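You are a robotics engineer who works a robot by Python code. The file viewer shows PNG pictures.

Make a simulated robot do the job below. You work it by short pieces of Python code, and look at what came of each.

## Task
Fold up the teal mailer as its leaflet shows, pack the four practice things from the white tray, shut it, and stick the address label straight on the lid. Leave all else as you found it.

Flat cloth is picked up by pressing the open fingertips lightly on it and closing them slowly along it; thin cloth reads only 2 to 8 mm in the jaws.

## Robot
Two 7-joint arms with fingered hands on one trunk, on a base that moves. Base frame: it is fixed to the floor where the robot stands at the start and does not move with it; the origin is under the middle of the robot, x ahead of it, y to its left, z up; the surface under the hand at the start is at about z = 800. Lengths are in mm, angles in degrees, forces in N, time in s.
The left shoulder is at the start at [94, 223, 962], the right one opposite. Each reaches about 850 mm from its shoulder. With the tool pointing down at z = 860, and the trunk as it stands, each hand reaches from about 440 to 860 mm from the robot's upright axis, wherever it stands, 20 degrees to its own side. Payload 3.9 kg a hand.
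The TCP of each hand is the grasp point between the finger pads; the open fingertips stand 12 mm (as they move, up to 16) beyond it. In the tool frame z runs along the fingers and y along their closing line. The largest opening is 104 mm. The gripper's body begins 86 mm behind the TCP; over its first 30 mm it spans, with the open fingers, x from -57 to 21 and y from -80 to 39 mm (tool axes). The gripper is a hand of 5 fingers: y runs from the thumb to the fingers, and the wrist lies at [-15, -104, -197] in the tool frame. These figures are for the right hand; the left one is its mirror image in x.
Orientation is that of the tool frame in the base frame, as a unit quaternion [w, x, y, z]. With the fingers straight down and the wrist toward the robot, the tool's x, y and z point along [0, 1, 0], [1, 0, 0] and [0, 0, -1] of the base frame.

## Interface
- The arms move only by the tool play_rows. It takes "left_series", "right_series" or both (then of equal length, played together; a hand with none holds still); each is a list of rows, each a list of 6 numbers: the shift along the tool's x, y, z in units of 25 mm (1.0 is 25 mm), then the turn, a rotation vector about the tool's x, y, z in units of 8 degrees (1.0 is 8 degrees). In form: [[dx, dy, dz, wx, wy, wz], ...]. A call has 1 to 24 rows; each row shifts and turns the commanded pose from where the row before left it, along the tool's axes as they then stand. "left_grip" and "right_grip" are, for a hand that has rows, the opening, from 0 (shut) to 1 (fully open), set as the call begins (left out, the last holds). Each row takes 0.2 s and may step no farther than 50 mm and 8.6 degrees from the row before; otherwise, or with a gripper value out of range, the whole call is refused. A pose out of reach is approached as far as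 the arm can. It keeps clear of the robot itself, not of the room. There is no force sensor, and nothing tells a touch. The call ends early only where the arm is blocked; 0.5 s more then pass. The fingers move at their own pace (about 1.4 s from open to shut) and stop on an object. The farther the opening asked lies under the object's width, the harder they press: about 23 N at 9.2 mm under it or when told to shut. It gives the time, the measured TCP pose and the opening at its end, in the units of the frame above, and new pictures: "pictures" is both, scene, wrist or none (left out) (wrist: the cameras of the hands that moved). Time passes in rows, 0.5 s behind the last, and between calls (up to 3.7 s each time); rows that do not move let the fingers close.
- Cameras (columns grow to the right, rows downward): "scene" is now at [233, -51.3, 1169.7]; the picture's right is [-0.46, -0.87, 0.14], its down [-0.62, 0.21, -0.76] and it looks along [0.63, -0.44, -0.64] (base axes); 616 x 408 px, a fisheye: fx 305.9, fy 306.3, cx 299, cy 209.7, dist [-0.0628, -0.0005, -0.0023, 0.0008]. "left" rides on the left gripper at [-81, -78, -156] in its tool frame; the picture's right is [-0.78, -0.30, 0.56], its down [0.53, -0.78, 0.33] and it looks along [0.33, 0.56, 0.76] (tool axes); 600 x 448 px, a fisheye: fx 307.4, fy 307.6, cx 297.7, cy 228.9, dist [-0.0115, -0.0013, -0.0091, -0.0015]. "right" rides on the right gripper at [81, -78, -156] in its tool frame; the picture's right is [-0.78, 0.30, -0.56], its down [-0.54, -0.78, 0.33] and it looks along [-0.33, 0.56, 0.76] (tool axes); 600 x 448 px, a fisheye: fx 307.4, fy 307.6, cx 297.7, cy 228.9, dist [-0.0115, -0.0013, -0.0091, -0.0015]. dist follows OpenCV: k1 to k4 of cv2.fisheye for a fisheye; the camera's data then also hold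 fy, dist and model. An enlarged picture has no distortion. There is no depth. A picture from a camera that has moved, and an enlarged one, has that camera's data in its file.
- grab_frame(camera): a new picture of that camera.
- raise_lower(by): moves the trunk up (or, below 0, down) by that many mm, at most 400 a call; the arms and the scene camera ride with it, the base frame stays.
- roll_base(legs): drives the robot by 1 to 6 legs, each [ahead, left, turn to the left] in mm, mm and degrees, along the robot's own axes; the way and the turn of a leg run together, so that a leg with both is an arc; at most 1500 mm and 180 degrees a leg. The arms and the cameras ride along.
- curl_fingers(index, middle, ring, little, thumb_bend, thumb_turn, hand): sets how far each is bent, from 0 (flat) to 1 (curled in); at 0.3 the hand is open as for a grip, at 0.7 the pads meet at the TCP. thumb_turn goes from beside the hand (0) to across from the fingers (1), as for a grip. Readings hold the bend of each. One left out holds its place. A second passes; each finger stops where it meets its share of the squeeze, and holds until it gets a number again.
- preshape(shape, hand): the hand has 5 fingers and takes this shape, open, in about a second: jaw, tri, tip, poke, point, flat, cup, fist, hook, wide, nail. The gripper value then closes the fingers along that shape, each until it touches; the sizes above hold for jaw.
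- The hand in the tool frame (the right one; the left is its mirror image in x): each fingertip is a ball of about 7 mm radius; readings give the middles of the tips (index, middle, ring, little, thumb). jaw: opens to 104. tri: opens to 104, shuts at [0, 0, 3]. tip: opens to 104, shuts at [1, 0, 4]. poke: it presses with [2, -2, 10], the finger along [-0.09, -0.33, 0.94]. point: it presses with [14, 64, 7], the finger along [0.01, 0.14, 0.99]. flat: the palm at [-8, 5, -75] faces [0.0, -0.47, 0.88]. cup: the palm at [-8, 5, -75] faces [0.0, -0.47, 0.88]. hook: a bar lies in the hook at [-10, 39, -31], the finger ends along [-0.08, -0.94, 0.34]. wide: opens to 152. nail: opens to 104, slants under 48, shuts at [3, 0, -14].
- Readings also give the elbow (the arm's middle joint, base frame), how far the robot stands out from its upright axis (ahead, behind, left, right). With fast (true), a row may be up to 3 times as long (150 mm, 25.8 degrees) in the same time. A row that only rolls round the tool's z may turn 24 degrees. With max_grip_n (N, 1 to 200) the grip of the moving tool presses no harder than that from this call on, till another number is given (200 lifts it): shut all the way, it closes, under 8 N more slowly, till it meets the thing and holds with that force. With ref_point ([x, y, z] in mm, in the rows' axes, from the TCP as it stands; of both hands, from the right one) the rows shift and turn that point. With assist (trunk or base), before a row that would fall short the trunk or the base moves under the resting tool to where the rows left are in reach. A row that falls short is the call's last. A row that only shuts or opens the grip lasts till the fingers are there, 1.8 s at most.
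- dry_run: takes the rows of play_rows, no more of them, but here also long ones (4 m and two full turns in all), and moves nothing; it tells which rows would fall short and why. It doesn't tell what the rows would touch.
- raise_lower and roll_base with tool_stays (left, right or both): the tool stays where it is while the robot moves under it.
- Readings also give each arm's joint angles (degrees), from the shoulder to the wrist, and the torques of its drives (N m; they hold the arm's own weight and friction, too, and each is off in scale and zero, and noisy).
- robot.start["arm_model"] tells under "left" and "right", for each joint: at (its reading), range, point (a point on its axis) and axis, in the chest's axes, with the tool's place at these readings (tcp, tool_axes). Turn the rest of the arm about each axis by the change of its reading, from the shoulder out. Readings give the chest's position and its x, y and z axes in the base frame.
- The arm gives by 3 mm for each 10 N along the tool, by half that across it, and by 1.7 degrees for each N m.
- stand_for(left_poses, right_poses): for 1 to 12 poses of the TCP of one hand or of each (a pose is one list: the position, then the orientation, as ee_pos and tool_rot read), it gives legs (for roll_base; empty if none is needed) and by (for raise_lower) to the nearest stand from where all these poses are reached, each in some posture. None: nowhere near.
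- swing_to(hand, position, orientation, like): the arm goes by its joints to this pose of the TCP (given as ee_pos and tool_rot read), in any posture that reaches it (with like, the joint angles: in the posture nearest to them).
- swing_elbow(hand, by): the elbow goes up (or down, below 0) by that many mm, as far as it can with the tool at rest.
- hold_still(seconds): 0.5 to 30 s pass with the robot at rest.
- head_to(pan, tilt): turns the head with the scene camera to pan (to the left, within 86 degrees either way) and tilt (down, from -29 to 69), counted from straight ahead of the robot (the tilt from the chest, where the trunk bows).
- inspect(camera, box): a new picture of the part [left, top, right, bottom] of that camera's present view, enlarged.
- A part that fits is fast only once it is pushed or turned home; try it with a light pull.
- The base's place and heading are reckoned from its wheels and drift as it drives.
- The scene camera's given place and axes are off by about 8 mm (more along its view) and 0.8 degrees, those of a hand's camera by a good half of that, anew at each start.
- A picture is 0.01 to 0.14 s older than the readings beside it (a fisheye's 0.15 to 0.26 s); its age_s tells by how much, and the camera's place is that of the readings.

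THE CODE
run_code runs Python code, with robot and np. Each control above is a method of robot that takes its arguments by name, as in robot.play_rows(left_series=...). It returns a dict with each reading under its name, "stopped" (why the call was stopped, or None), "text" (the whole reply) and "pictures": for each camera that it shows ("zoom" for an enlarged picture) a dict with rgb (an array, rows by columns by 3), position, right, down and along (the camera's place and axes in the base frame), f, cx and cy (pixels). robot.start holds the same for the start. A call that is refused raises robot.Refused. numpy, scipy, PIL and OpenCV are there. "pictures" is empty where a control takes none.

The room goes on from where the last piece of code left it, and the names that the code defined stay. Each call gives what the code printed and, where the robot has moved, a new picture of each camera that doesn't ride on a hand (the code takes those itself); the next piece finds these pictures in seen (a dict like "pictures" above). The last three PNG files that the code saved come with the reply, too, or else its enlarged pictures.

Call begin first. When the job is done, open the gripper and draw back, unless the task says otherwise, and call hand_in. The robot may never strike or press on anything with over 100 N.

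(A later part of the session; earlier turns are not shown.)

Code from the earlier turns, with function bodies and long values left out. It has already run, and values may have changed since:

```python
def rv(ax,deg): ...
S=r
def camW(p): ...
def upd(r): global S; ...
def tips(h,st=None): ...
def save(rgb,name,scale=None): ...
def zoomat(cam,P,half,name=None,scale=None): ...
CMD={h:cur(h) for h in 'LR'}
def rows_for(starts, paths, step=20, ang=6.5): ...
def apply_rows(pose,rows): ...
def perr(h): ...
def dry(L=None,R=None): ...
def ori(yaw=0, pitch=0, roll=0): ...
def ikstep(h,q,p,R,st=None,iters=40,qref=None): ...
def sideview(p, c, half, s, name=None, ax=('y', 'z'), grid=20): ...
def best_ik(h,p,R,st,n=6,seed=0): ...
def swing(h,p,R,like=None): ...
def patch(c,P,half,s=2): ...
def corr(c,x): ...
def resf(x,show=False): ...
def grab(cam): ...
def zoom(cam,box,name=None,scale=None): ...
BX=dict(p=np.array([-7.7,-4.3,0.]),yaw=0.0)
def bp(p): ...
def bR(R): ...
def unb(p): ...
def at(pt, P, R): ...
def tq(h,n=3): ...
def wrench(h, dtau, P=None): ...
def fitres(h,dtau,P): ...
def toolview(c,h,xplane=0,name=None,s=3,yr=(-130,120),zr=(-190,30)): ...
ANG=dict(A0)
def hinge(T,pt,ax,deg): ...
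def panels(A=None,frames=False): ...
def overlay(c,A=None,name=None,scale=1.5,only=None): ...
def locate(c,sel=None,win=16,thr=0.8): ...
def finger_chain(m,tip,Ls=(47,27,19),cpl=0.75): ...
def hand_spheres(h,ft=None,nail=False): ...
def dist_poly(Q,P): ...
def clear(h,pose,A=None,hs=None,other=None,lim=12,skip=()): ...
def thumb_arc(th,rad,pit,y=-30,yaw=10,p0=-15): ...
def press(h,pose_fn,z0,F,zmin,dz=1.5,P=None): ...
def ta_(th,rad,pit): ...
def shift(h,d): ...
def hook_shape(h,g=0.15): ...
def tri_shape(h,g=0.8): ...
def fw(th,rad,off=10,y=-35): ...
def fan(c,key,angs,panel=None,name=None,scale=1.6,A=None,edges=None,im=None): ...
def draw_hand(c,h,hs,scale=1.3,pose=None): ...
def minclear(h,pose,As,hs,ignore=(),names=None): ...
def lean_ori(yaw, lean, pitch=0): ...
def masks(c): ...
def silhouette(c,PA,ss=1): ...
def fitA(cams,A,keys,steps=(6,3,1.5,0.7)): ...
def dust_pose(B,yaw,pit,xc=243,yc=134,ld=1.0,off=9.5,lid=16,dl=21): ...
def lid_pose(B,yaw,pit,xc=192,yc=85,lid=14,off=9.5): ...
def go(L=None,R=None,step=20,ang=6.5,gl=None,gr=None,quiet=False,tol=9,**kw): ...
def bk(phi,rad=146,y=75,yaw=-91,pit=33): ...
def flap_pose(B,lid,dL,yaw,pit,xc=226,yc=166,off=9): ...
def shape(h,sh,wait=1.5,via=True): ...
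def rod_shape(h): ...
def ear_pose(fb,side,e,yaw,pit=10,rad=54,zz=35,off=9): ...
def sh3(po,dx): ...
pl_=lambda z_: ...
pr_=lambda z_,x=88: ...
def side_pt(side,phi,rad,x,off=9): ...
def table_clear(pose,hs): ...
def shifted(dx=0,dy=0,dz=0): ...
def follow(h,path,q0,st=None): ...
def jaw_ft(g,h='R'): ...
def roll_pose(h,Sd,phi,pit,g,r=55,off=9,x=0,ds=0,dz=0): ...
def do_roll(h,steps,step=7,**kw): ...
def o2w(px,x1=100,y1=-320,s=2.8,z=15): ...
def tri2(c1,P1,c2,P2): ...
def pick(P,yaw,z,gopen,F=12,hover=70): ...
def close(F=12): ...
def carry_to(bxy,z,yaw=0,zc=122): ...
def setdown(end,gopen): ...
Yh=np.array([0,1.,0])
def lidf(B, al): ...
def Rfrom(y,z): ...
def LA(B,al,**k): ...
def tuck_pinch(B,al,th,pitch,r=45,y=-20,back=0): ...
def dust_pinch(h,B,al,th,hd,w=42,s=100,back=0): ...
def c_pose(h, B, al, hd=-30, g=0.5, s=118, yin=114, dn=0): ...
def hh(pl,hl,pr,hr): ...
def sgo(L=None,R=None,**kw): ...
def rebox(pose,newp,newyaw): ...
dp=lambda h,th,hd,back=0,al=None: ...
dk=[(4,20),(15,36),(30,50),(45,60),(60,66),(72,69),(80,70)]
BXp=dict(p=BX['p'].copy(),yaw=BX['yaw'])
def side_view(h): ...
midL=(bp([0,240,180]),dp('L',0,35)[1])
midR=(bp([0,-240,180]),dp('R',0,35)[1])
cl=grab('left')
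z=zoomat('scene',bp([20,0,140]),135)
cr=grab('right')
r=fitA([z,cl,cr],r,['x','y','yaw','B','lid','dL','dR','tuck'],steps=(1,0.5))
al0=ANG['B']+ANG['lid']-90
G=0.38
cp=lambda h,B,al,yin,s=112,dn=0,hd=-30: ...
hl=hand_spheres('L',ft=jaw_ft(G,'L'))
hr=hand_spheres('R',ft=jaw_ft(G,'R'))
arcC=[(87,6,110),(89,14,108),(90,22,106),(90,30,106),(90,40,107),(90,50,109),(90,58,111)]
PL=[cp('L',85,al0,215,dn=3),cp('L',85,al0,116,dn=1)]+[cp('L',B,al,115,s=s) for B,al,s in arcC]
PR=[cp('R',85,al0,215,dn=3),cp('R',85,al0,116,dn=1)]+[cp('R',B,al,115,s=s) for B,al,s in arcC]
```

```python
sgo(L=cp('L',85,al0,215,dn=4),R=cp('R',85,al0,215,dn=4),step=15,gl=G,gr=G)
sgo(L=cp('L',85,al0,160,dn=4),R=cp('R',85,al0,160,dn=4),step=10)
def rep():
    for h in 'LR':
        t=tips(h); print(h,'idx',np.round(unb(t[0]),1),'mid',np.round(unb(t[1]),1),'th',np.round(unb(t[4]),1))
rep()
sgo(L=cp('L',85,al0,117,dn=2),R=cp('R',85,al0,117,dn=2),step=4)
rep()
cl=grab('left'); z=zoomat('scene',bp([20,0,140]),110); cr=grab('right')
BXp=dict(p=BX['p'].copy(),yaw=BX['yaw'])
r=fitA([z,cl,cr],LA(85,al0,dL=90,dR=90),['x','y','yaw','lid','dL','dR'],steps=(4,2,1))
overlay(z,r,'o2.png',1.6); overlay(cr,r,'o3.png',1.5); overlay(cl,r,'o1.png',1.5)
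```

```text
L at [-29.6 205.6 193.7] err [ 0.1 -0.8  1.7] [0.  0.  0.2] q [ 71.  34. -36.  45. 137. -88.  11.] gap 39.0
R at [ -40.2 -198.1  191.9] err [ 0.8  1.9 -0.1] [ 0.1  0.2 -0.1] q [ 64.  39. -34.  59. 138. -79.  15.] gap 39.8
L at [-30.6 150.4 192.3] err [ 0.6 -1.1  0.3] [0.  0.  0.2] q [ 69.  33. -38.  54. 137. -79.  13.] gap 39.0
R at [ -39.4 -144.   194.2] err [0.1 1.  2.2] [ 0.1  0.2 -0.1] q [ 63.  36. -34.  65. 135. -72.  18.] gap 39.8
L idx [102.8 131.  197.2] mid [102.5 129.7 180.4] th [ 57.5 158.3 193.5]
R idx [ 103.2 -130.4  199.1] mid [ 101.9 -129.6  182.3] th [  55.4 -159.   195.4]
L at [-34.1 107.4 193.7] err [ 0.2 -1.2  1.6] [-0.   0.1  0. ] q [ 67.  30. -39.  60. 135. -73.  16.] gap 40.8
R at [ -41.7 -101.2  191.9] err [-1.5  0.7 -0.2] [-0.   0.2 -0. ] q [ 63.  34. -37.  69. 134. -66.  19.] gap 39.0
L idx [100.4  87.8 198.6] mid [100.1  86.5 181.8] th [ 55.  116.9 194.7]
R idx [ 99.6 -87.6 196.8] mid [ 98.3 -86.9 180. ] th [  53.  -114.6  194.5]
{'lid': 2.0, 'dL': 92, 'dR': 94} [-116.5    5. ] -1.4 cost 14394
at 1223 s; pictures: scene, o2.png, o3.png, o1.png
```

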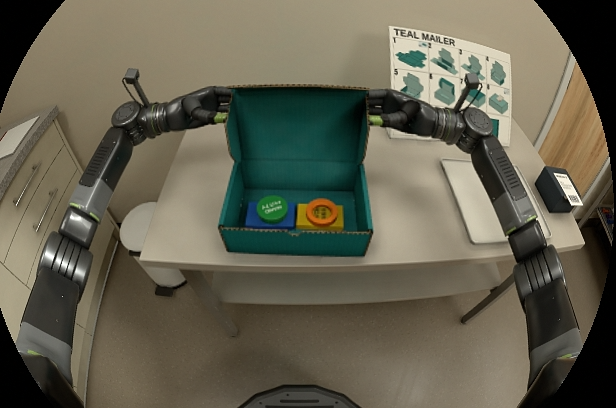

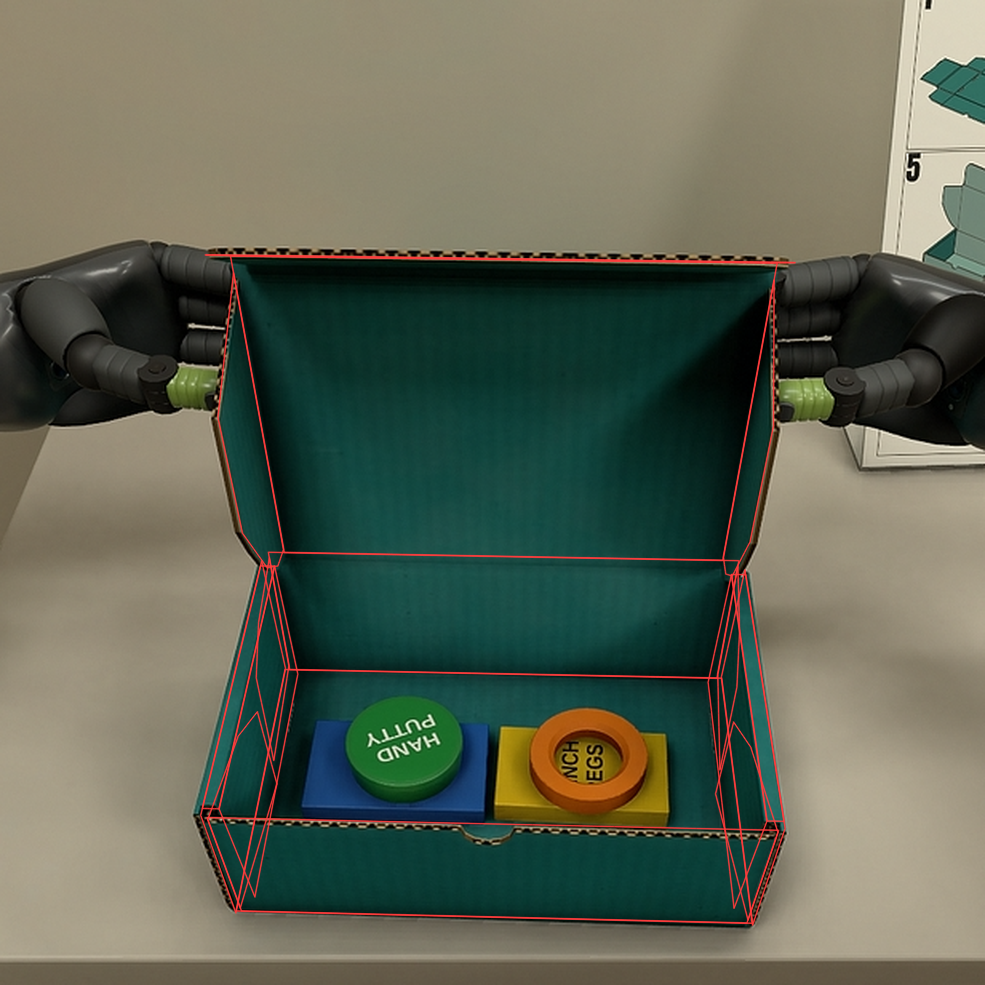

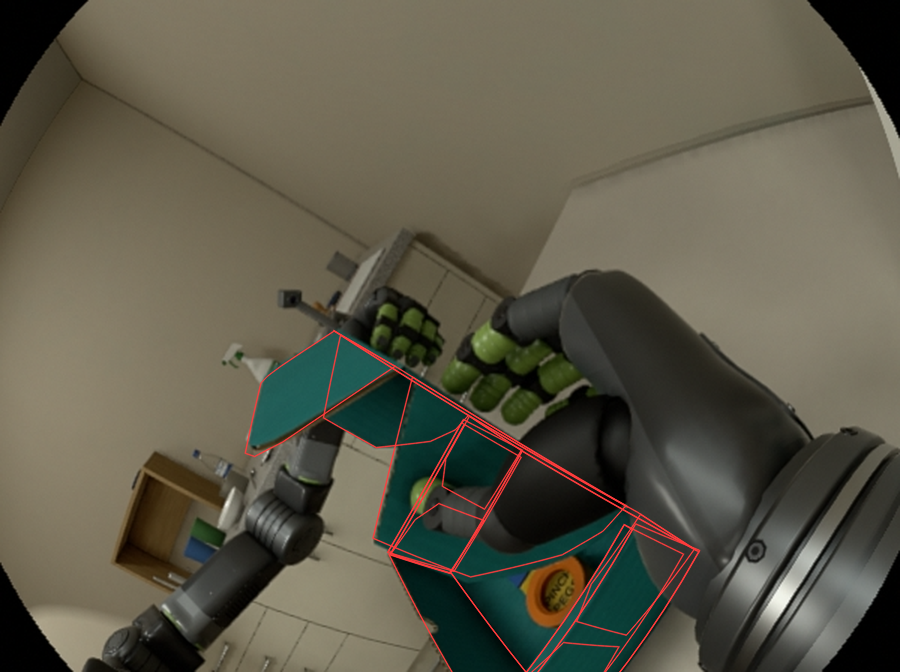

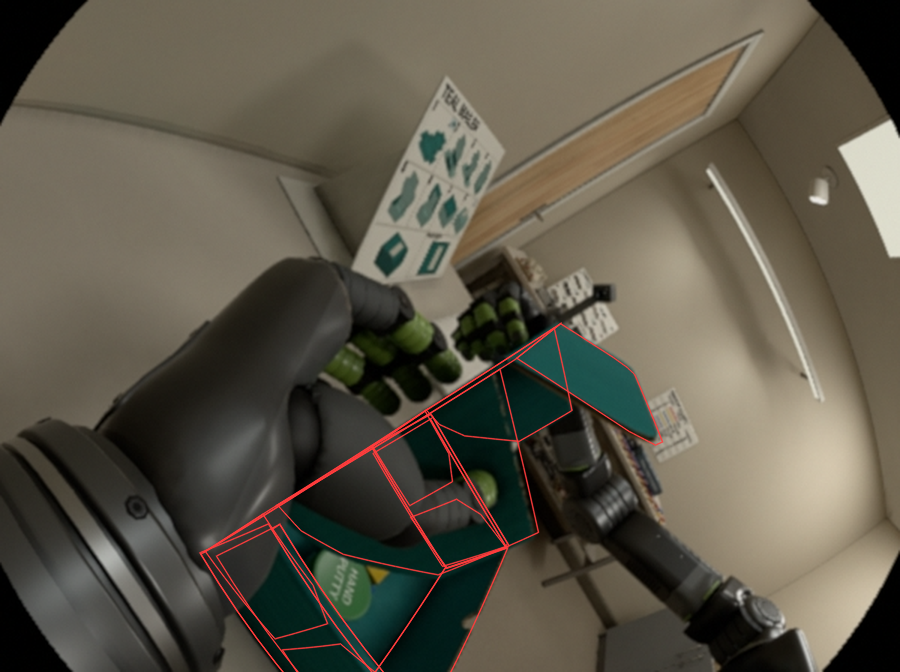

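```python
BX.update(BXp)
yL,yR=114.0,115.5
sgo(L=cp('L',85,al0,yL,dn=1),R=cp('R',85,al0,yR,dn=1),step=2)
seg=[(87,6,110),(89,14,108),(90,22,106),(90,27,106)]
sgo(L=[cp('L',B,al,yL,s=s) for B,al,s in seg],R=[cp('R',B,al,yR,s=s) for B,al,s in seg],step=4,ang=2.5)
rep()
cl=grab('left'); z=zoomat('scene',bp([10,0,120]),110); cr=grab('right')
r=fitA([z,cl,cr],LA(89,26,dL=95,dR=95),['x','y','yaw','B','lid','dL','dR'],steps=(4,2,1))
overlay(z,r,'o2.png',1.6); overlay(cr,r,'o3.png',1.5); save(z['rgb'],'z.png')
```

```text
L at [-34.1 105.6 193.1] err [1.3 0.1 1. ] [-0.1  0.2  0.1] q [ 67.  30. -39.  60. 135. -73.  16.] gap 38.1
R at [ -41.1 -100.2  192.9] err [0.1 0.2 0.8] [-0.   0.2 -0. ] q [ 63.  34. -37.  69. 133. -65.  19.] gap 39.9
L at [-95.7 108.3 169.4] err [0.2 1.1 0.6] [-0.1  0.2 -0.1] q [ 55.  34. -30.  77. 134. -69. -10.] gap 40.9
R at [-102.6  -97.1  170.1] err [-1.   1.6  1.3] [ 0.1  0.2 -0.1] q [ 50.  36. -28.  85. 131. -62.  -7.] gap 38.9
L idx [ 33.5  87.2 184.7] mid [ 41.7  85.8 169.4] th [ -5.2 114.9 157.8]
R idx [ 33.3 -85.3 185.3] mid [ 40.5 -84.6 170.2] th [  -6.4 -114.2  158. ]
{'B': 90, 'lid': 25.4, 'dL': 98, 'dR': 98} [-118.    6.] -1.4 cost 14561
at 1228 s; pictures: scene, o2.png, o3.png, z.png
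```

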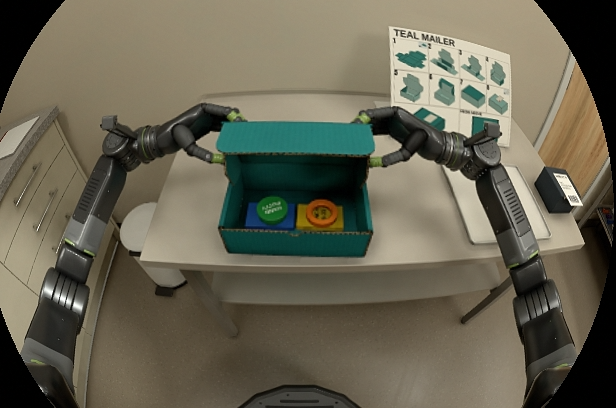

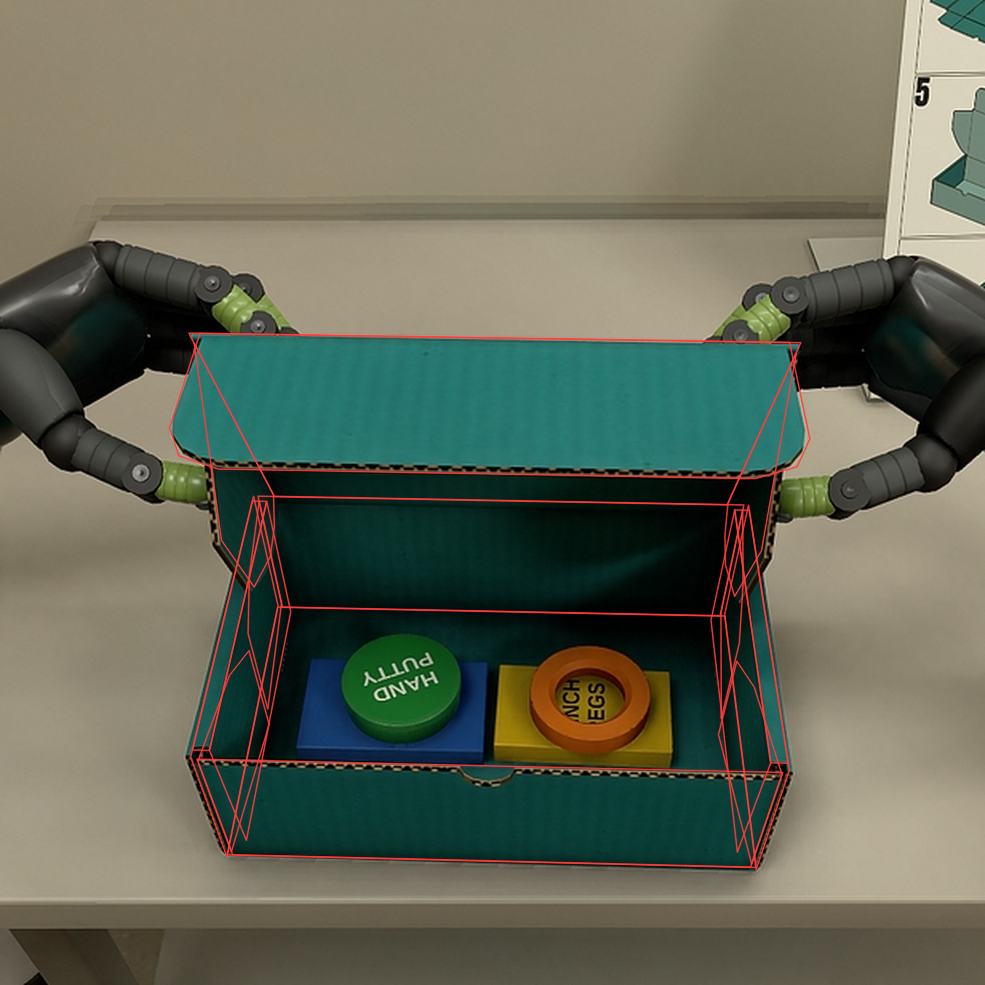

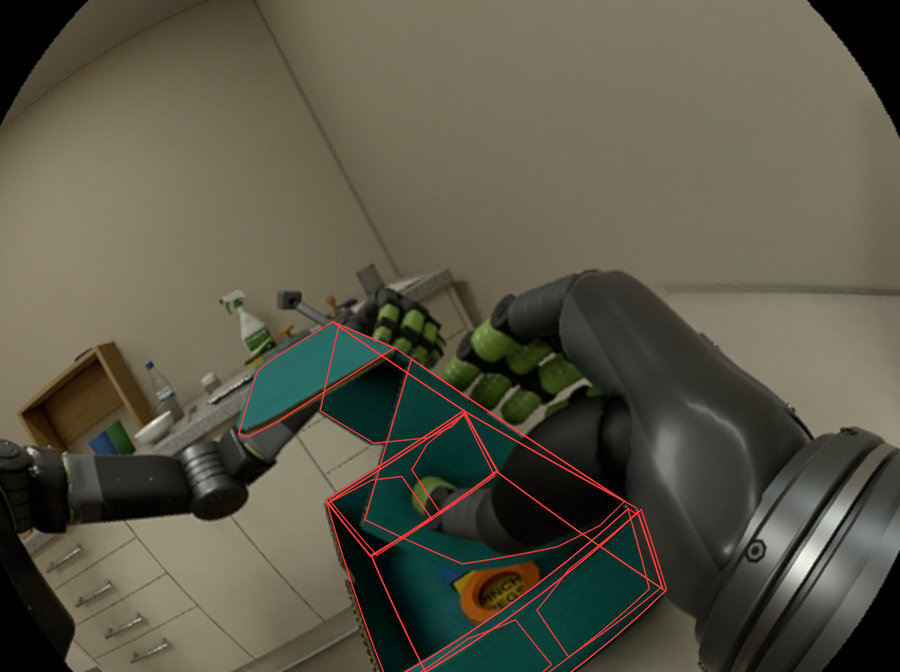

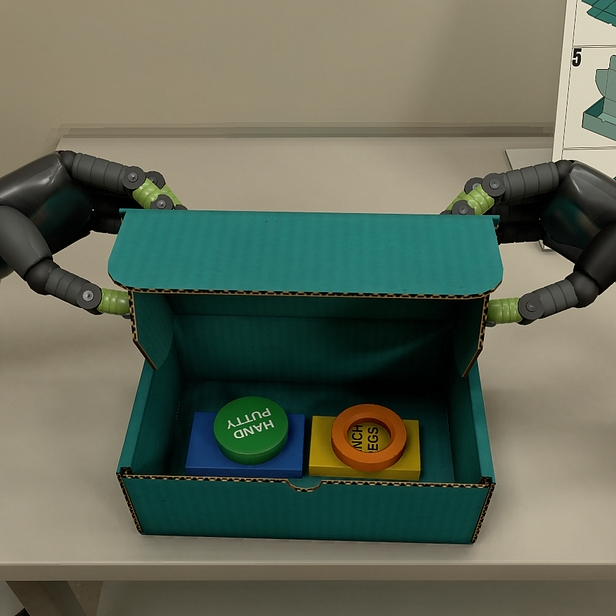

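```python
BX.update(p=np.array([-117.5,5.7,0]),yaw=-1.5)
yL,yR=114.5,115.5
seg=[(90,35,106),(90,43,107),(90,51,109),(90,59,112)]
sgo(L=[cp('L',B,al,yL,s=s) for B,al,s in seg],R=[cp('R',B,al,yR,s=s) for B,al,s in seg],step=4,ang=2.5)
rep()
cl=grab('left'); z=zoomat('scene',bp([0,0,100]),110); cr=grab('right')
r=fitA([z,cl,cr],LA(90,57,dL=97,dR=97),['x','y','yaw','lid','tuck'],steps=(4,2,1))
overlay(cl,r,'o2.png',1.5); overlay(cr,r,'o3.png',1.5); save(z['rgb'],'z.png')
```

```text
L at [-140.4  108.7  126.5] err [-0.2 -0.5 -0.5] [0.3 0.3 0.2] q [ 43.  34. -22.  86. 132. -71. -41.] gap 39.9
R at [-147.5  -96.4  128.2] err [-1.9  1.   1.2] [-0.2  0.1 -0.2] q [ 39.  35. -20.  93. 129. -64. -39.] gap 39.1
L idx [-20.2  85.8 147.5] mid [ -5.3  84.7 139. ] th [-39.1 113.9 104.6]
R idx [-21.3 -85.8 149.8] mid [ -7.1 -86.6 140.1] th [ -39.5 -114.8  108.5]
{'lid': 56, 'tuck': 64.2} [-125.     5.7] -2.1 cost 3275
at 1232 s; pictures: scene, o2.png, o3.png, z.png
```

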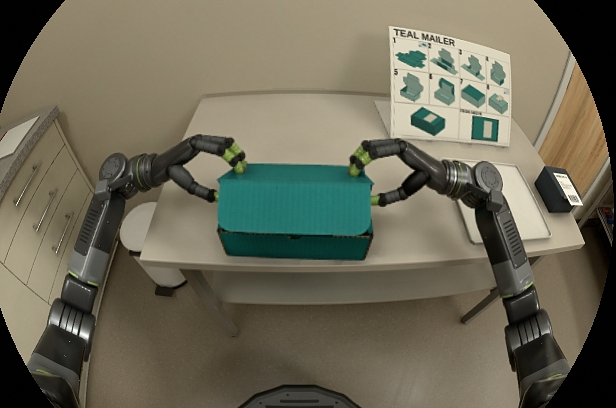

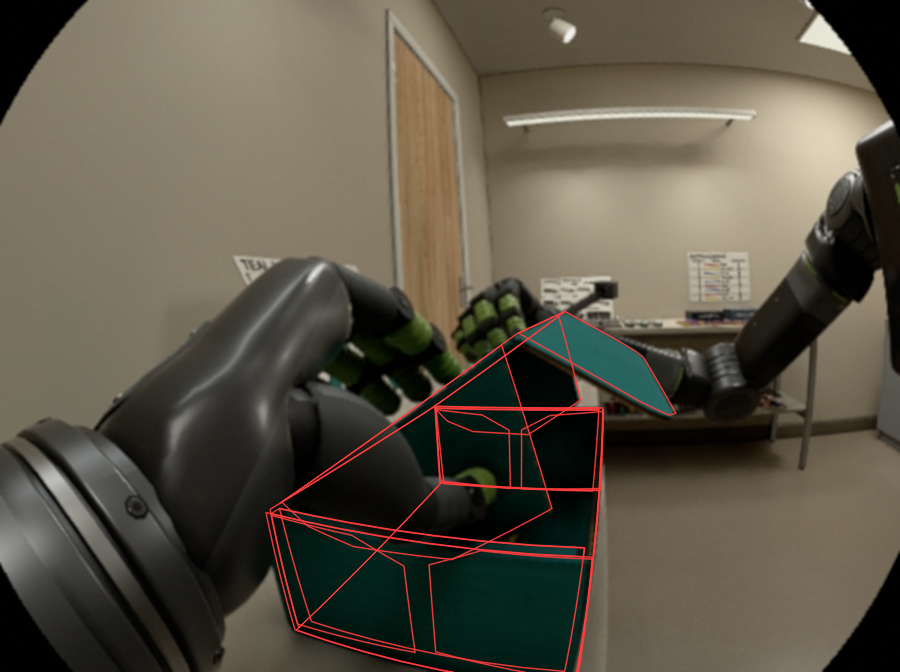

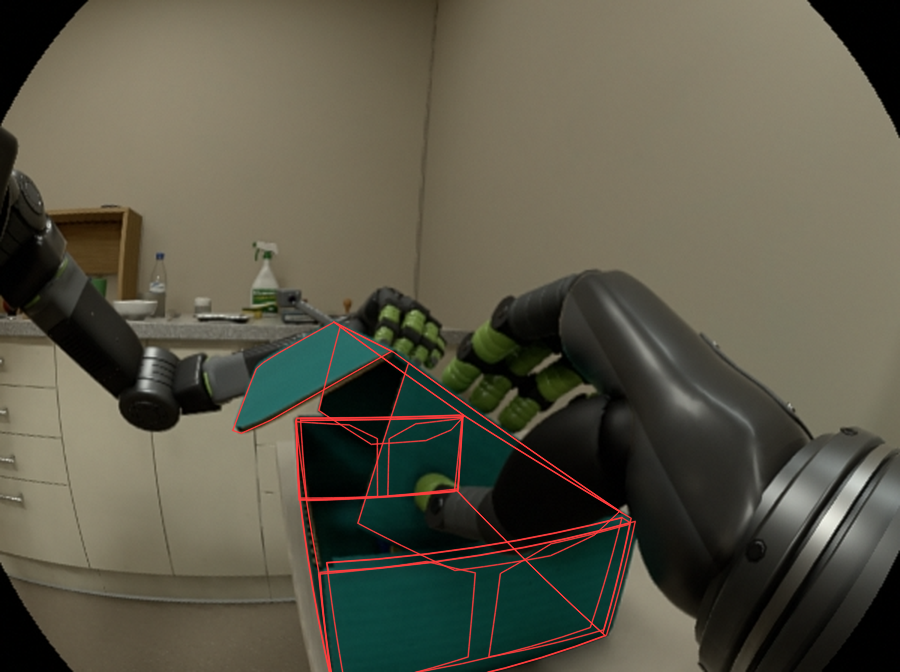

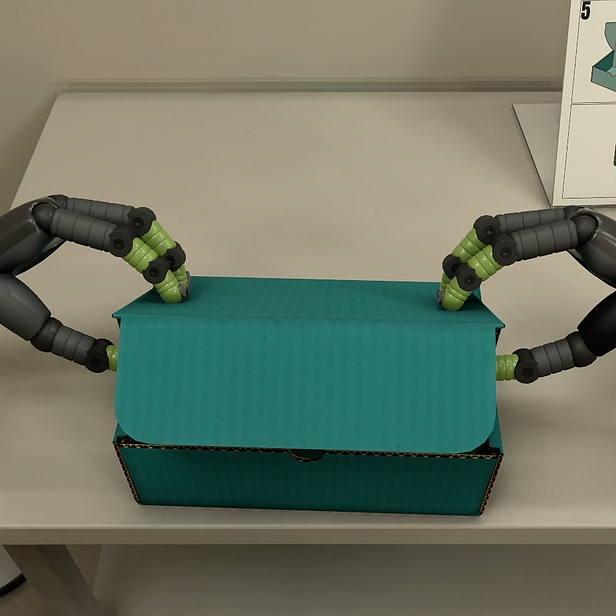

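```python
BXf=dict(p=BX['p'].copy(),yaw=BX['yaw'])
ANG.update(r); ANG.update(dL=90,dR=90)
def mv(h,d): return (CMD[h][0]+rv([0,0,1],BX['yaw'])@np.array(d,float),CMD[h][1])
sgo(L=mv('L',[0,10,0]),R=mv('R',[0,-10,0]),step=3)
H,u,n=lidf(90,56)
for k in range(2):
    sgo(L=mv('L',n*8),R=mv('R',n*8),step=3,quiet=True)
    cl=grab('left'); cr=grab('right')
    r=fitA([cl,cr],ANG,['lid','B'],steps=(2,1,0.5))
    rep()
overlay(cl,r,'o2.png',1.5); overlay(cr,r,'o3.png',1.5)
```

```text
L at [-138.5  116.8  126.6] err [ 1.4 -2.3 -0.4] [0.2 0.2 0.1] q [ 43.  34. -21.  86. 132. -72. -42.] gap 37.2
R at [-147.4 -106.3  127.6] err [-1.4  1.1  0.6] [-0.1  0.  -0.3] q [ 38.  36. -19.  93. 130. -66. -40.] gap 40.0
{'lid': 51.5, 'B': 90.5} [-125.     5.7] -2.1 cost 1050
L idx [ -7.7  95.  155.2] mid [  6.2  95.1 146.9] th [-27.  123.1 112.9]
R idx [ -8.1 -95.6 157.8] mid [  6.4 -95.6 148.5] th [ -27.6 -124.3  115.4]
{'lid': 49.3, 'B': 89.5} [-125.     5.7] -2.1 cost 1961
L idx [ -3.2  95.7 160.9] mid [ 10.6  95.8 152.5] th [-22.6 123.9 118.7]
R idx [ -2.9 -95.1 162.4] mid [ 11.5 -95.1 153.1] th [ -22.4 -123.8  120. ]
at 1236 s; pictures: scene, o2.png, o3.png
```

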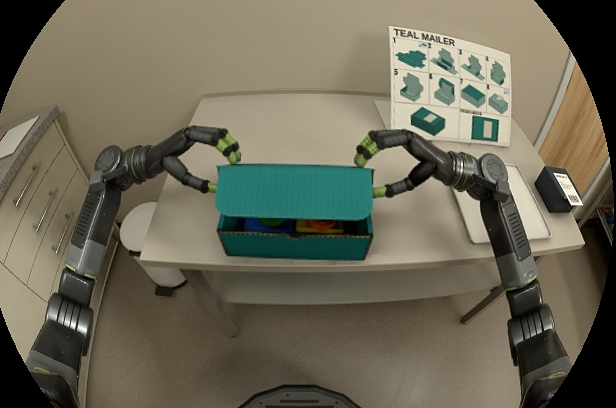

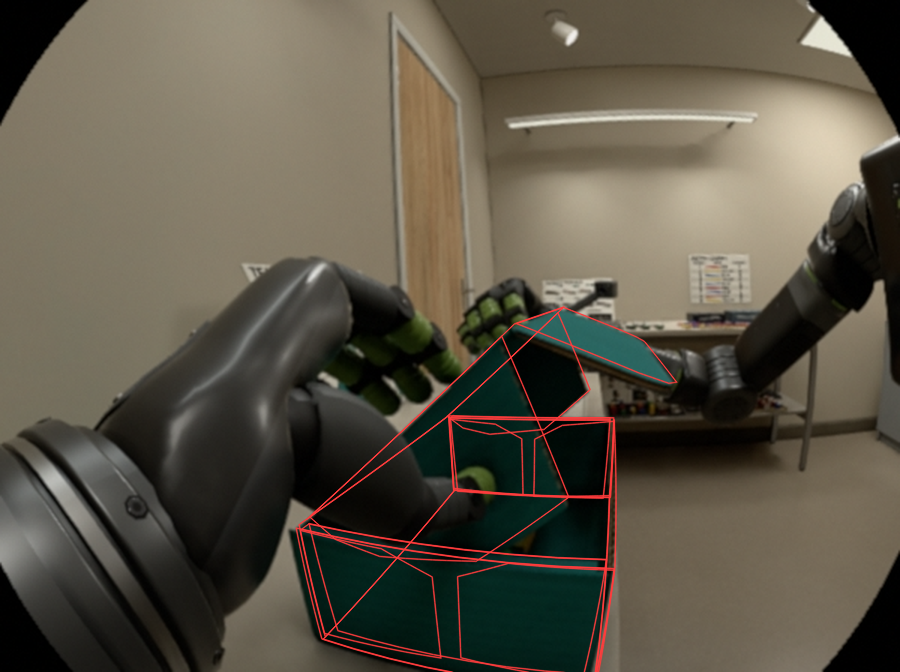

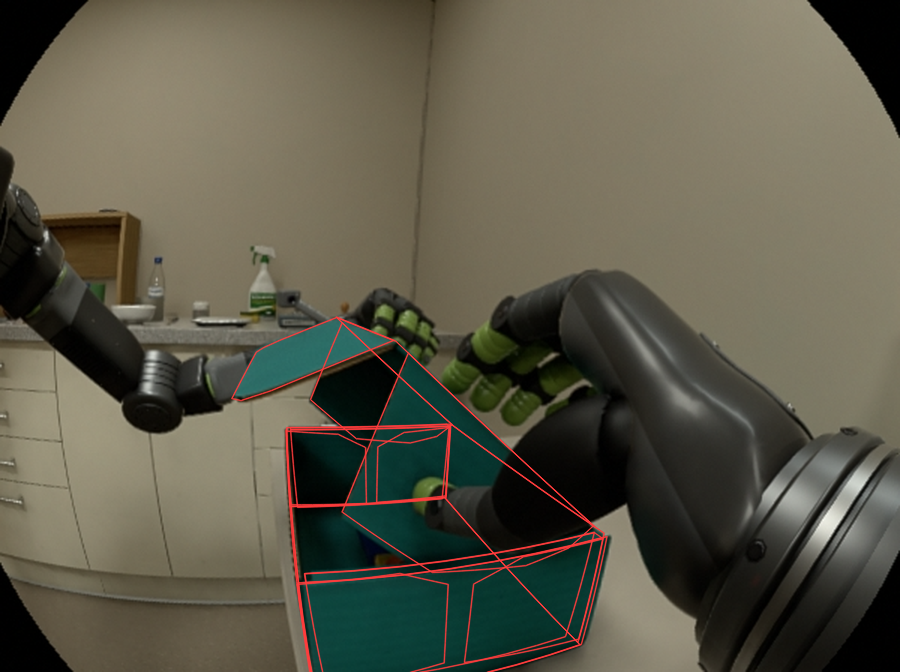

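```python
A_=dict(r)
for k in range(3):
    al=A_['B']+A_['lid']-90
    H,u,n=lidf(90,al)
    sgo(L=mv('L',n*7),R=mv('R',n*7),step=3,quiet=True)
    cl=grab('left'); cr=grab('right')
    A_=fitA([cl,cr],A_,['lid','B'],steps=(2,1,0.5))
    al2=A_['B']+A_['lid']-90
    H,u,n=lidf(A_['B'],al2)
    print('alpha',al2,'finger height over lid',[round(float((unb(tips(h)[0])-H)@n),1) for h in 'LR'])
    if al2<38: break
overlay(cl,A_,'o2.png',1.5); overlay(cr,A_,'o3.png',1.5)
```

```text
{'lid': 45.9, 'B': 90.0} [-125.     5.7] -2.1 cost 1791
alpha 45.900000000000006 finger height over lid [10.3, 10.2]
{'lid': 45.1, 'B': 90.5} [-125.     5.7] -2.1 cost 1748
alpha 45.599999999999994 finger height over lid [14.9, 16.0]
{'lid': 45.6, 'B': 90.0} [-125.     5.7] -2.1 cost 1897
alpha 45.599999999999994 finger height over lid [22.6, 24.4]
at 1239 s; pictures: scene, o2.png, o3.png
```

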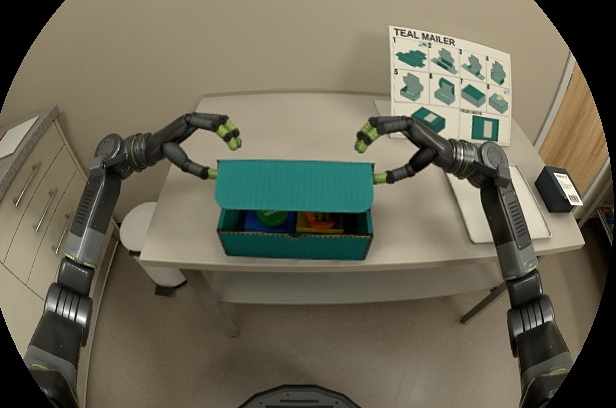

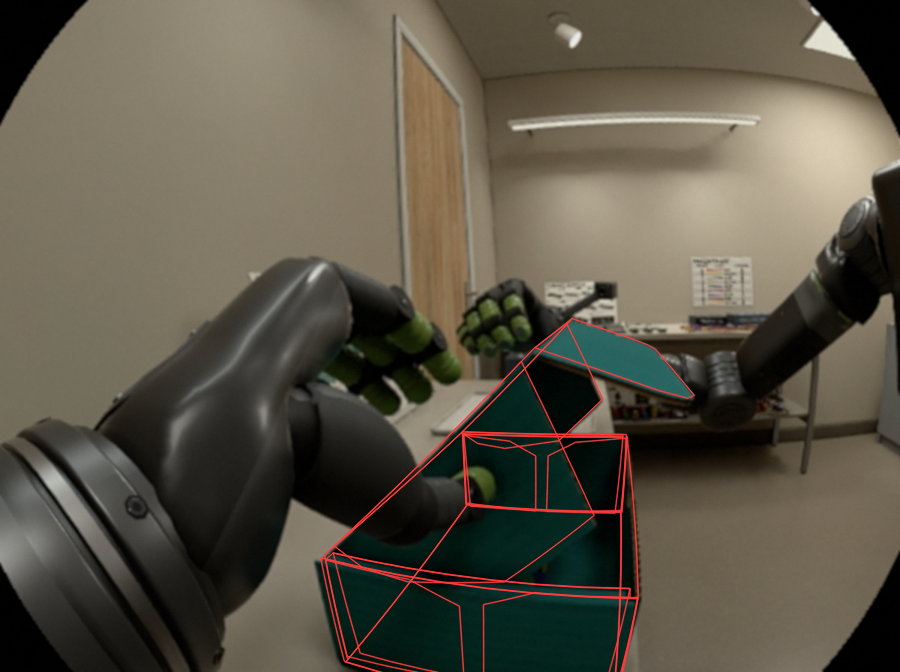

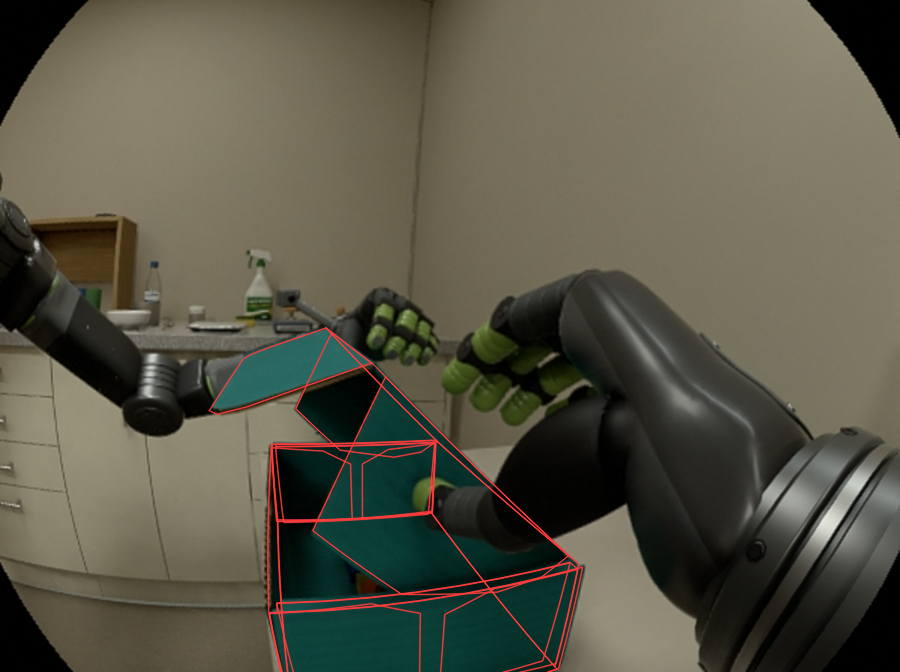

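```python
ANG.update(A_); ANG.update(B=90,lid=45.6,tuck=64)
GT=0.48
def tuck_c(al,th,r=46,y=25,g=GT,dn=0,B=90,dm=0):
    H,u,n=lidf(B,al); K=H+150.5*u; ph=np.radians(al+th)
    f=np.array([-np.sin(ph),0,np.cos(ph)]); m=np.array([np.cos(ph),0,np.sin(ph)])
    T=K+r*f+(8.5+dm)*m+y*Yh
    ft=np.array(jaw_ft(g,'R')); dv=(ft[0]+ft[1])/2-ft[4]
    ps=np.arange(-30,80,0.25); best=min(ps,key=lambda p:abs((T+ori(0,p)@dv-K)@n-8.5-dn))
    F=T+ori(0,best)@dv
    return at(ft[4],T,ori(0,best)),best,float((F-H)@u)
seq=[(45.6,64),(48,75),(51,87),(54,99),(56,107),(62,107),(67,106)]
hr=hand_spheres('R',ft=jaw_ft(GT,'R'))
for al,th in seq:
    ps,pt,s_=tuck_c(al,th); print(al,th,pt,round(s_),clear('R',ps,LA(90,al,tuck=th),hr,lim=9)[:6])
GL=0.8
hl=hand_spheres('L',ft=jaw_ft(GL,'L'))
for roll in (0,10,-10):
  for yaw in (-90,-93):
    R_=ori(yaw,0,roll); ps=(bp([92,48,62]),bR(R_))
    print(yaw,roll,np.round(R_[:,2],2),clear('L',ps,LA(90,46),hl,lim=12)[:4],np.round(ps[0]+ps[1]@np.array([15,-104,-197])))
```

```text
45.6 64 2.25 133 [(-2, 'thumb3', 'tuck'), (-1, 'index3', 'lid'), (-1, 'middle3', 'lid'), (2, 'ring3', 'lid')]
48 75 10.75 130 [(-2, 'thumb3', 'tuck'), (-1, 'index3', 'lid'), (-1, 'middle3', 'lid'), (2, 'ring3', 'lid')]
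51 87 18.5 125 [(-2, 'thumb3', 'tuck'), (-1, 'index3', 'lid'), (-1, 'middle3', 'lid'), (2, 'ring3', 'lid')]
54 99 23.75 118 [(-1, 'index3', 'lid'), (-1, 'middle3', 'lid'), (-1, 'thumb3', 'tuck'), (1, 'ring3', 'lid')]
56 107 25.25 111 [(-1, 'index3', 'lid'), (-1, 'middle3', 'lid'), (-1, 'thumb3', 'tuck'), (1, 'ring3', 'lid')]
62 107 31.25 111 [(-1, 'index3', 'lid'), (-1, 'middle3', 'lid'), (-1, 'thumb3', 'tuck'), (1, 'ring3', 'lid')]
67 106 36.25 112 [(-1, 'index3', 'lid'), (-1, 'middle3', 'lid'), (-1, 'thumb3', 'tuck'), (1, 'ring3', 'lid'), (6, 'thumb3', 'F')]
-90 0 [ 0.  0. -1.] [(0, 'index2', 'B'), (0, 'index2', 'lid'), (0, 'index3', 'B'), (1, 'index3', 'lid')] [-13. 154. 259.]
-93 0 [ 0.  0. -1.] [(-3, 'index2', 'B'), (-3, 'index2', 'lid'), (-3, 'index3', 'B'), (-1, 'index3', 'lid')] [ -7. 153. 259.]
-90 10 [ 0.2  0.  -1. ] [(-4, 'index2', 'B'), (-4, 'index2', 'lid'), (-3, 'index3', 'B'), (-2, 'thumb2', 'B')] [-47. 155. 259.]
-93 10 [ 0.2 -0.  -1. ] [(-7, 'index2', 'B'), (-7, 'index2', 'lid'), (-5, 'index3', 'B'), (-2, 'index3', 'lid')] [-41. 156. 259.]
-90 -10 [-0.2 -0.  -1. ] [(0, 'index3', 'B'), (2, 'index2', 'B'), (3, 'index2', 'lid'), (3, 'index3', 'lid')] [ 21. 152. 253.]
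-93 -10 [-0.2  0.  -1. ] [(-3, 'index3', 'B'), (0, 'index2', 'B'), (0, 'index2', 'lid'), (0, 'index3', 'lid')] [ 27. 150. 253.]
at 1239 s; pictures: none, as the robot has not moved
```

```python
best=None
for yaw in np.arange(-92,-80,1.0):
    for x in np.arange(92,100,0.5):
        ps=(bp([x,45,60]),bR(ori(yaw,0,10)))
        cs=clear('L',ps,LA(90,50),hl,lim=30)
        C,rad,nm=hl; Pw=np.array([unb(q) for q in ps[0]+C@ps[1].T])
        d=np.where(Pw[:,2]<80,Pw[:,0]-78.5-rad,np.hypot(Pw[:,0]-77,Pw[:,2]-80)-1.5-rad)
        di=d[[n_.startswith('index') for n_ in nm]].min(); dt=d[[n_.startswith('thumb') for n_ in nm]].min()
        c=abs(di-0.7)+abs(dt-0.7)
        if best is None or c<best[0]: best=(c,yaw,x,di,dt)
print(best)
_,syaw,sx,_,_=best
stop=lambda dx=0,dz=0:(bp([sx+dx,45,60+dz]),bR(ori(syaw,0,10)))
oL=mv('L',[0,75,10]); oR=mv('R',[0,-75,10])
wL=[oL,(bp([70,200,170]),bR(ori(-88,15,0))),stop(14,70),stop(10,0)]
tc0=tuck_c(45.6,64)[0]
wR=[oR,(bp([-10,-170,235]),bR(ori(35,15))),(tc0[0]+[0,0,45],tc0[1]),(tc0[0]+[0,0,14],tc0[1])]
for w in wL: print('L',clear('L',w,ANG,hl,lim=15)[:3])
for w in wR: print('R',clear('R',w,ANG,hr,lim=15)[:3])
for al,th in seq[::2]: print(hh(stop(),hl,tuck_c(al,th)[0],hr))
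print(dry(L=wL+[stop()]))
print(dry(R=wR+[tuck_c(*k)[0] for k in seq]))
```

```text
(np.float64(0.19478539257062977), np.float64(-89.0), np.float64(96.0), np.float64(0.8367909634118433), np.float64(0.6420055708412136))
L []
L []
L []
L [(8, 'cam', 'lid'), (9, 'cam', 'dL'), (9, 'thumb2', 'B')]
R []
R []
R []
R [(9, 'index3', 'lid'), (9, 'middle3', 'lid'), (11, 'index3', 'tuck')]
(64.1, 'palm', 'index2')
(61.9, 'cam', 'index1')
(61.7, 'palm', 'index2')
(69.2, 'cam', 'index1')
every row is in reach
left fingertips at the last pose, as now bent (base frame): [[748.0, 71.0, 855.0], [763.0, 64.0, 858.0], [777.0, 58.0, 865.0], [789.0, 52.0, 880.0], [774.0, 119.0, 857.0]]
every row is in reach
right fingertips at the last pose, as now bent (base frame): [[646.0, 133.0, 930.0], [639.0, 117.0, 930.0], [630.0, 103.0, 933.0], [618.0, 91.0, 945.0], [603.0, 145.0, 899.0]]
at 1239 s; pictures: scene
```

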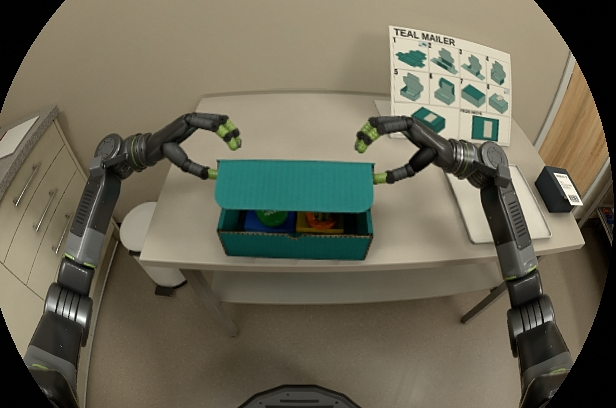

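```python
best=None
for yaw in np.arange(-95,-80,1.0):
    for x in np.arange(92,102,0.5):
        ps=(bp([x,50,54]),bR(ori(yaw,14,10)))
        C,rad,nm=hl; Pw=np.array([unb(q) for q in ps[0]+C@ps[1].T])
        d=np.where(Pw[:,2]<80,Pw[:,0]-78.5-rad,np.hypot(Pw[:,0]-77,Pw[:,2]-80)-1.5-rad)
        di=d[[n_.startswith('index') for n_ in nm]].min(); dt=d[[n_.startswith('thumb') for n_ in nm]].min()
        c=abs(di-0.7)+abs(dt-0.7)
        if best is None or c<best[0]: best=(c,yaw,x,di,dt)
print(best)
_,syaw,sx,_,_=best
stop=lambda dx=0,dz=0:(bp([sx+dx,50,54+dz]),bR(ori(syaw,14,10)))
wL=[oL,(bp([70,200,170]),bR(ori(-88,15,0))),stop(12,75),stop(9,0)]
for w in wL+[stop()]: print('L',clear('L',w,ANG,hl,lim=20)[:5])
print(dry(L=wL+[stop()]))
sgo(L=wL[0],R=wR[0],step=12)
sgo(L=wL[1:],step=18,gl=GL)
sgo(L=stop(),step=3)
print([np.round(unb(t),1) for t in tips('L')])
sgo(R=wR[1:],step=18,gr=GT)
cl=grab('left'); z=zoomat('scene',bp([0,0,100]),110); cr=grab('right')
r=fitA([z,cl,cr],ANG,['x','y','yaw','lid','tuck'],steps=(2,1,0.5))
overlay(cl,r,'o2.png',1.5); overlay(cr,r,'o3.png',1.5); overlay(z,r,'z.png',1.3)
```

```text
(np.float64(0.4444824368192304), np.float64(-91.0), np.float64(98.0), np.float64(0.3776710095460061), np.float64(0.8221534463652365))
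L []
L []
L []
L [(9, 'index2', 'B'), (9, 'index2', 'lid'), (9, 'index3', 'B'), (9, 'index3', 'lid'), (9, 'thumb1', 'B')]
L [(0, 'index2', 'B'), (0, 'index2', 'lid'), (0, 'index3', 'B'), (0, 'thumb2', 'B'), (1, 'index3', 'lid')]
every row is in reach
left fingertips at the last pose, as now bent (base frame): [[750.0, 76.0, 856.0], [765.0, 69.0, 859.0], [779.0, 62.0, 866.0], [792.0, 58.0, 880.0], [779.0, 120.0, 845.0]]
L at [-113.2  192.3  165.6] err [ 0.6 -0.9  0. ] [0.2 0.4 0.1] q [ 51.  38. -19.  74. 137. -82. -41.] gap 39.3
R at [-126.7 -180.8  167.3] err [-1.2  2.4  1.7] [-0.2  0.1 -0.2] q [ 44.  40. -14.  84. 135. -75. -38.] gap 38.6
L at [-15.9  50.3  55.6] err [ 0.3 -1.5  1.6] [-0.   0.   0.3] q [ 72.  20. -44.  66.  93. -78. -67.] gap 83.4
L at [-23.4  51.1  55.8] err [ 1.9 -1.   1.8] [0.1 0.  0.3] q [ 71.  22. -44.  69.  93. -77. -65.] gap 83.4
[array([92. ,  1.6, 62.4]), array([109.5,   1.3,  65.2]), array([124. ,   0.8,  71.1]), array([136.3,   4.3,  89.8]), array([103. ,  96.9,  41.2])]
R at [-169.    34.6  197.5] err [-1.1  2.3  1.8] [ 0.1  0.3 -0. ] q [117.  14. -85. 109.  71. -98.  96.] gap 48.3
{'lid': 45.6, 'tuck': 63.5} [-125.5    7.7] -2.1 cost 13691
at 1254 s; pictures: scene, o2.png, o3.png, z.png
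```

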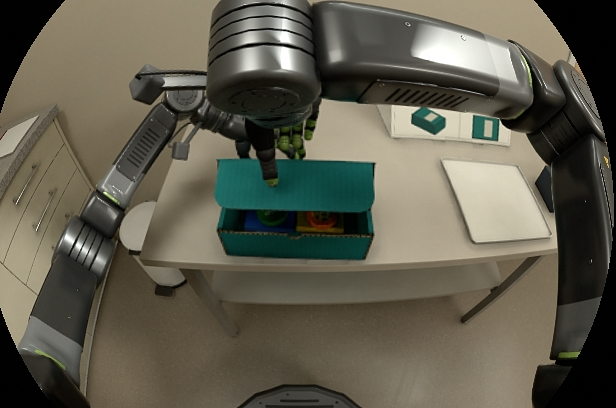

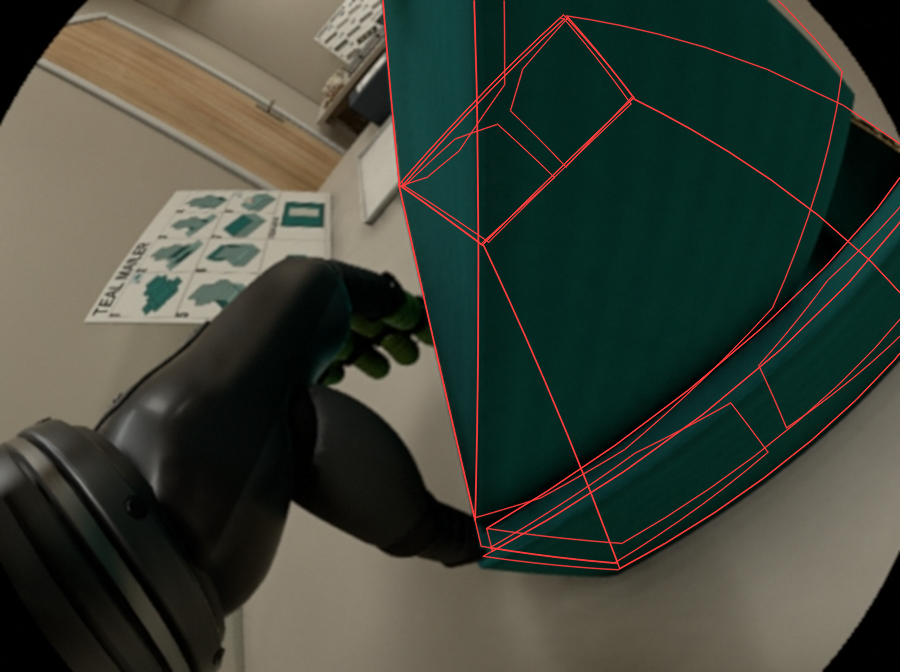

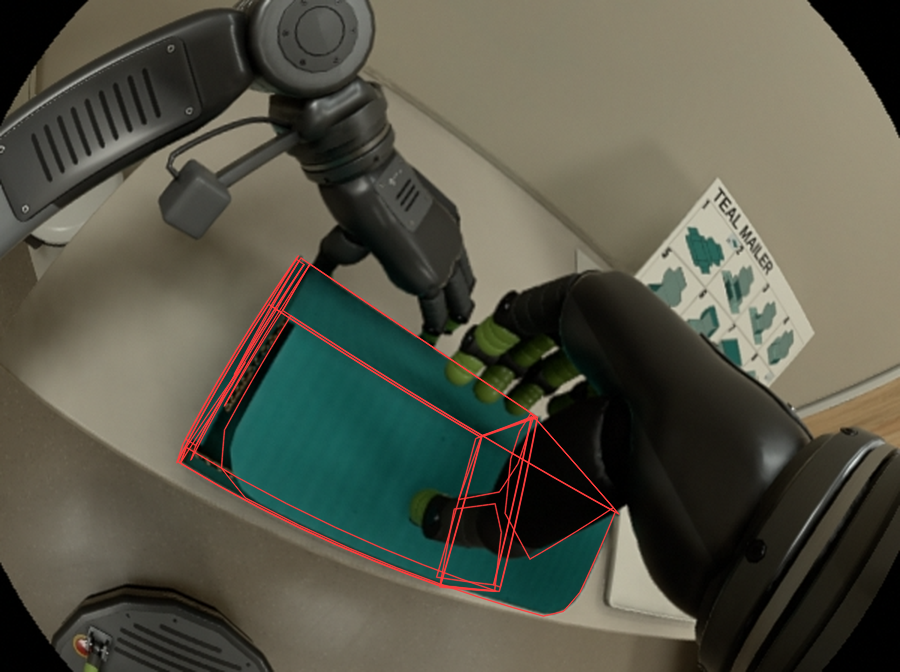

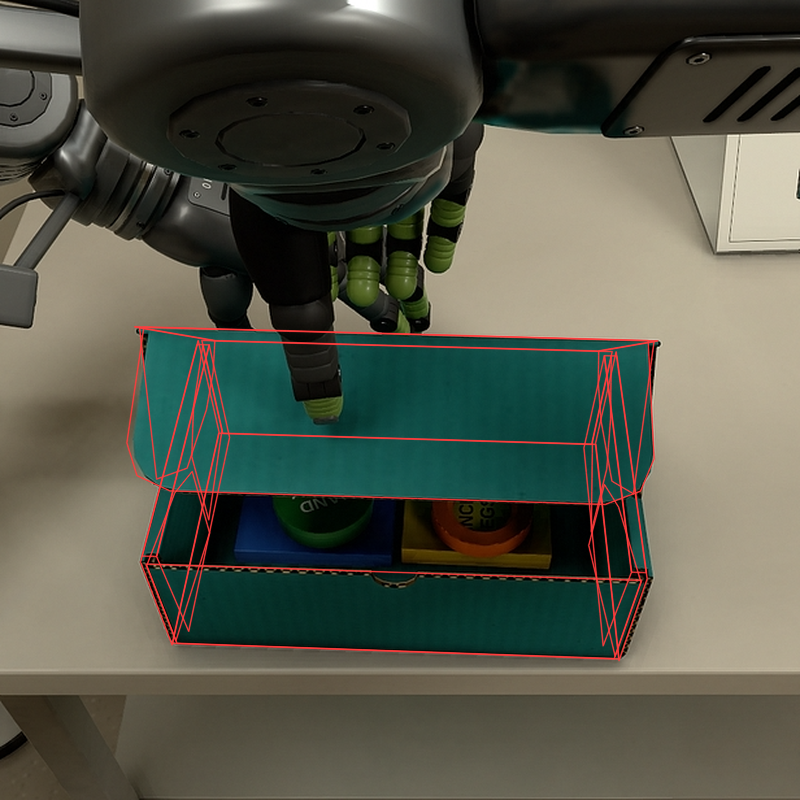

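```python
BX.update(p=np.array([-125.,6.2,0]),yaw=-2.1)
sgo(L=stop(-2.5),step=2)
sgo(R=[tuck_c(*k)[0] for k in seq[:5]],step=3,ang=2.5)
print([np.round(unb(t),1) for t in tips('R')],S['right_finger_gap'])
cl=grab('left'); z=zoomat('scene',bp([0,0,100]),110); cr=grab('right')
BXp=dict(p=BX['p'].copy(),yaw=BX['yaw'])
r=fitA([z,cl,cr],LA(90,56,tuck=103),['x','yaw','lid','tuck'],steps=(2,1,0.5))
overlay(cl,r,'o2.png',1.5); overlay(cr,r,'o3.png',1.5,only=['F','tuck','lid']); overlay(z,r,'z.png',1.3,only=['F','tuck','lid'])
print(np.round(panels(r)['tuck'],1).tolist())
```

```text
L at [-28.   52.   56.1] err [-0.3 -0.7  2.1] [-0.2  0.1  0.4] q [ 71.  22. -45.  71.  93. -77. -64.] gap 83.4
R at [-166.8   34.6  141.8] err [-2.2  1.9  2.8] [0.2 0.4 0.1] q [ 115.    9. -101.  124.   44. -103.  116.] gap 50.6
[array([-11.7,  32.4, 151.2]), array([-11.9,  15.7, 151.6]), array([-12.6,  -0. , 155.3]), array([-17.8, -16.7, 167.6]), array([-72. ,  26.8, 125. ])] 50.6
{'lid': 58.5, 'tuck': 102.0} [-125.     6.2] -2.9 cost 24411
[[-51.3, -106.0, 159.6], [-69.0, -106.0, 109.7], [-73.7, -100.0, 96.5], [-75.7, -86.0, 90.8], [-75.7, 86.0, 90.8], [-73.7, 100.0, 96.5], [-69.0, 106.0, 109.7], [-51.3, 106.0, 159.6]]
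at 1260 s; pictures: scene, o2.png, o3.png, z.png
```

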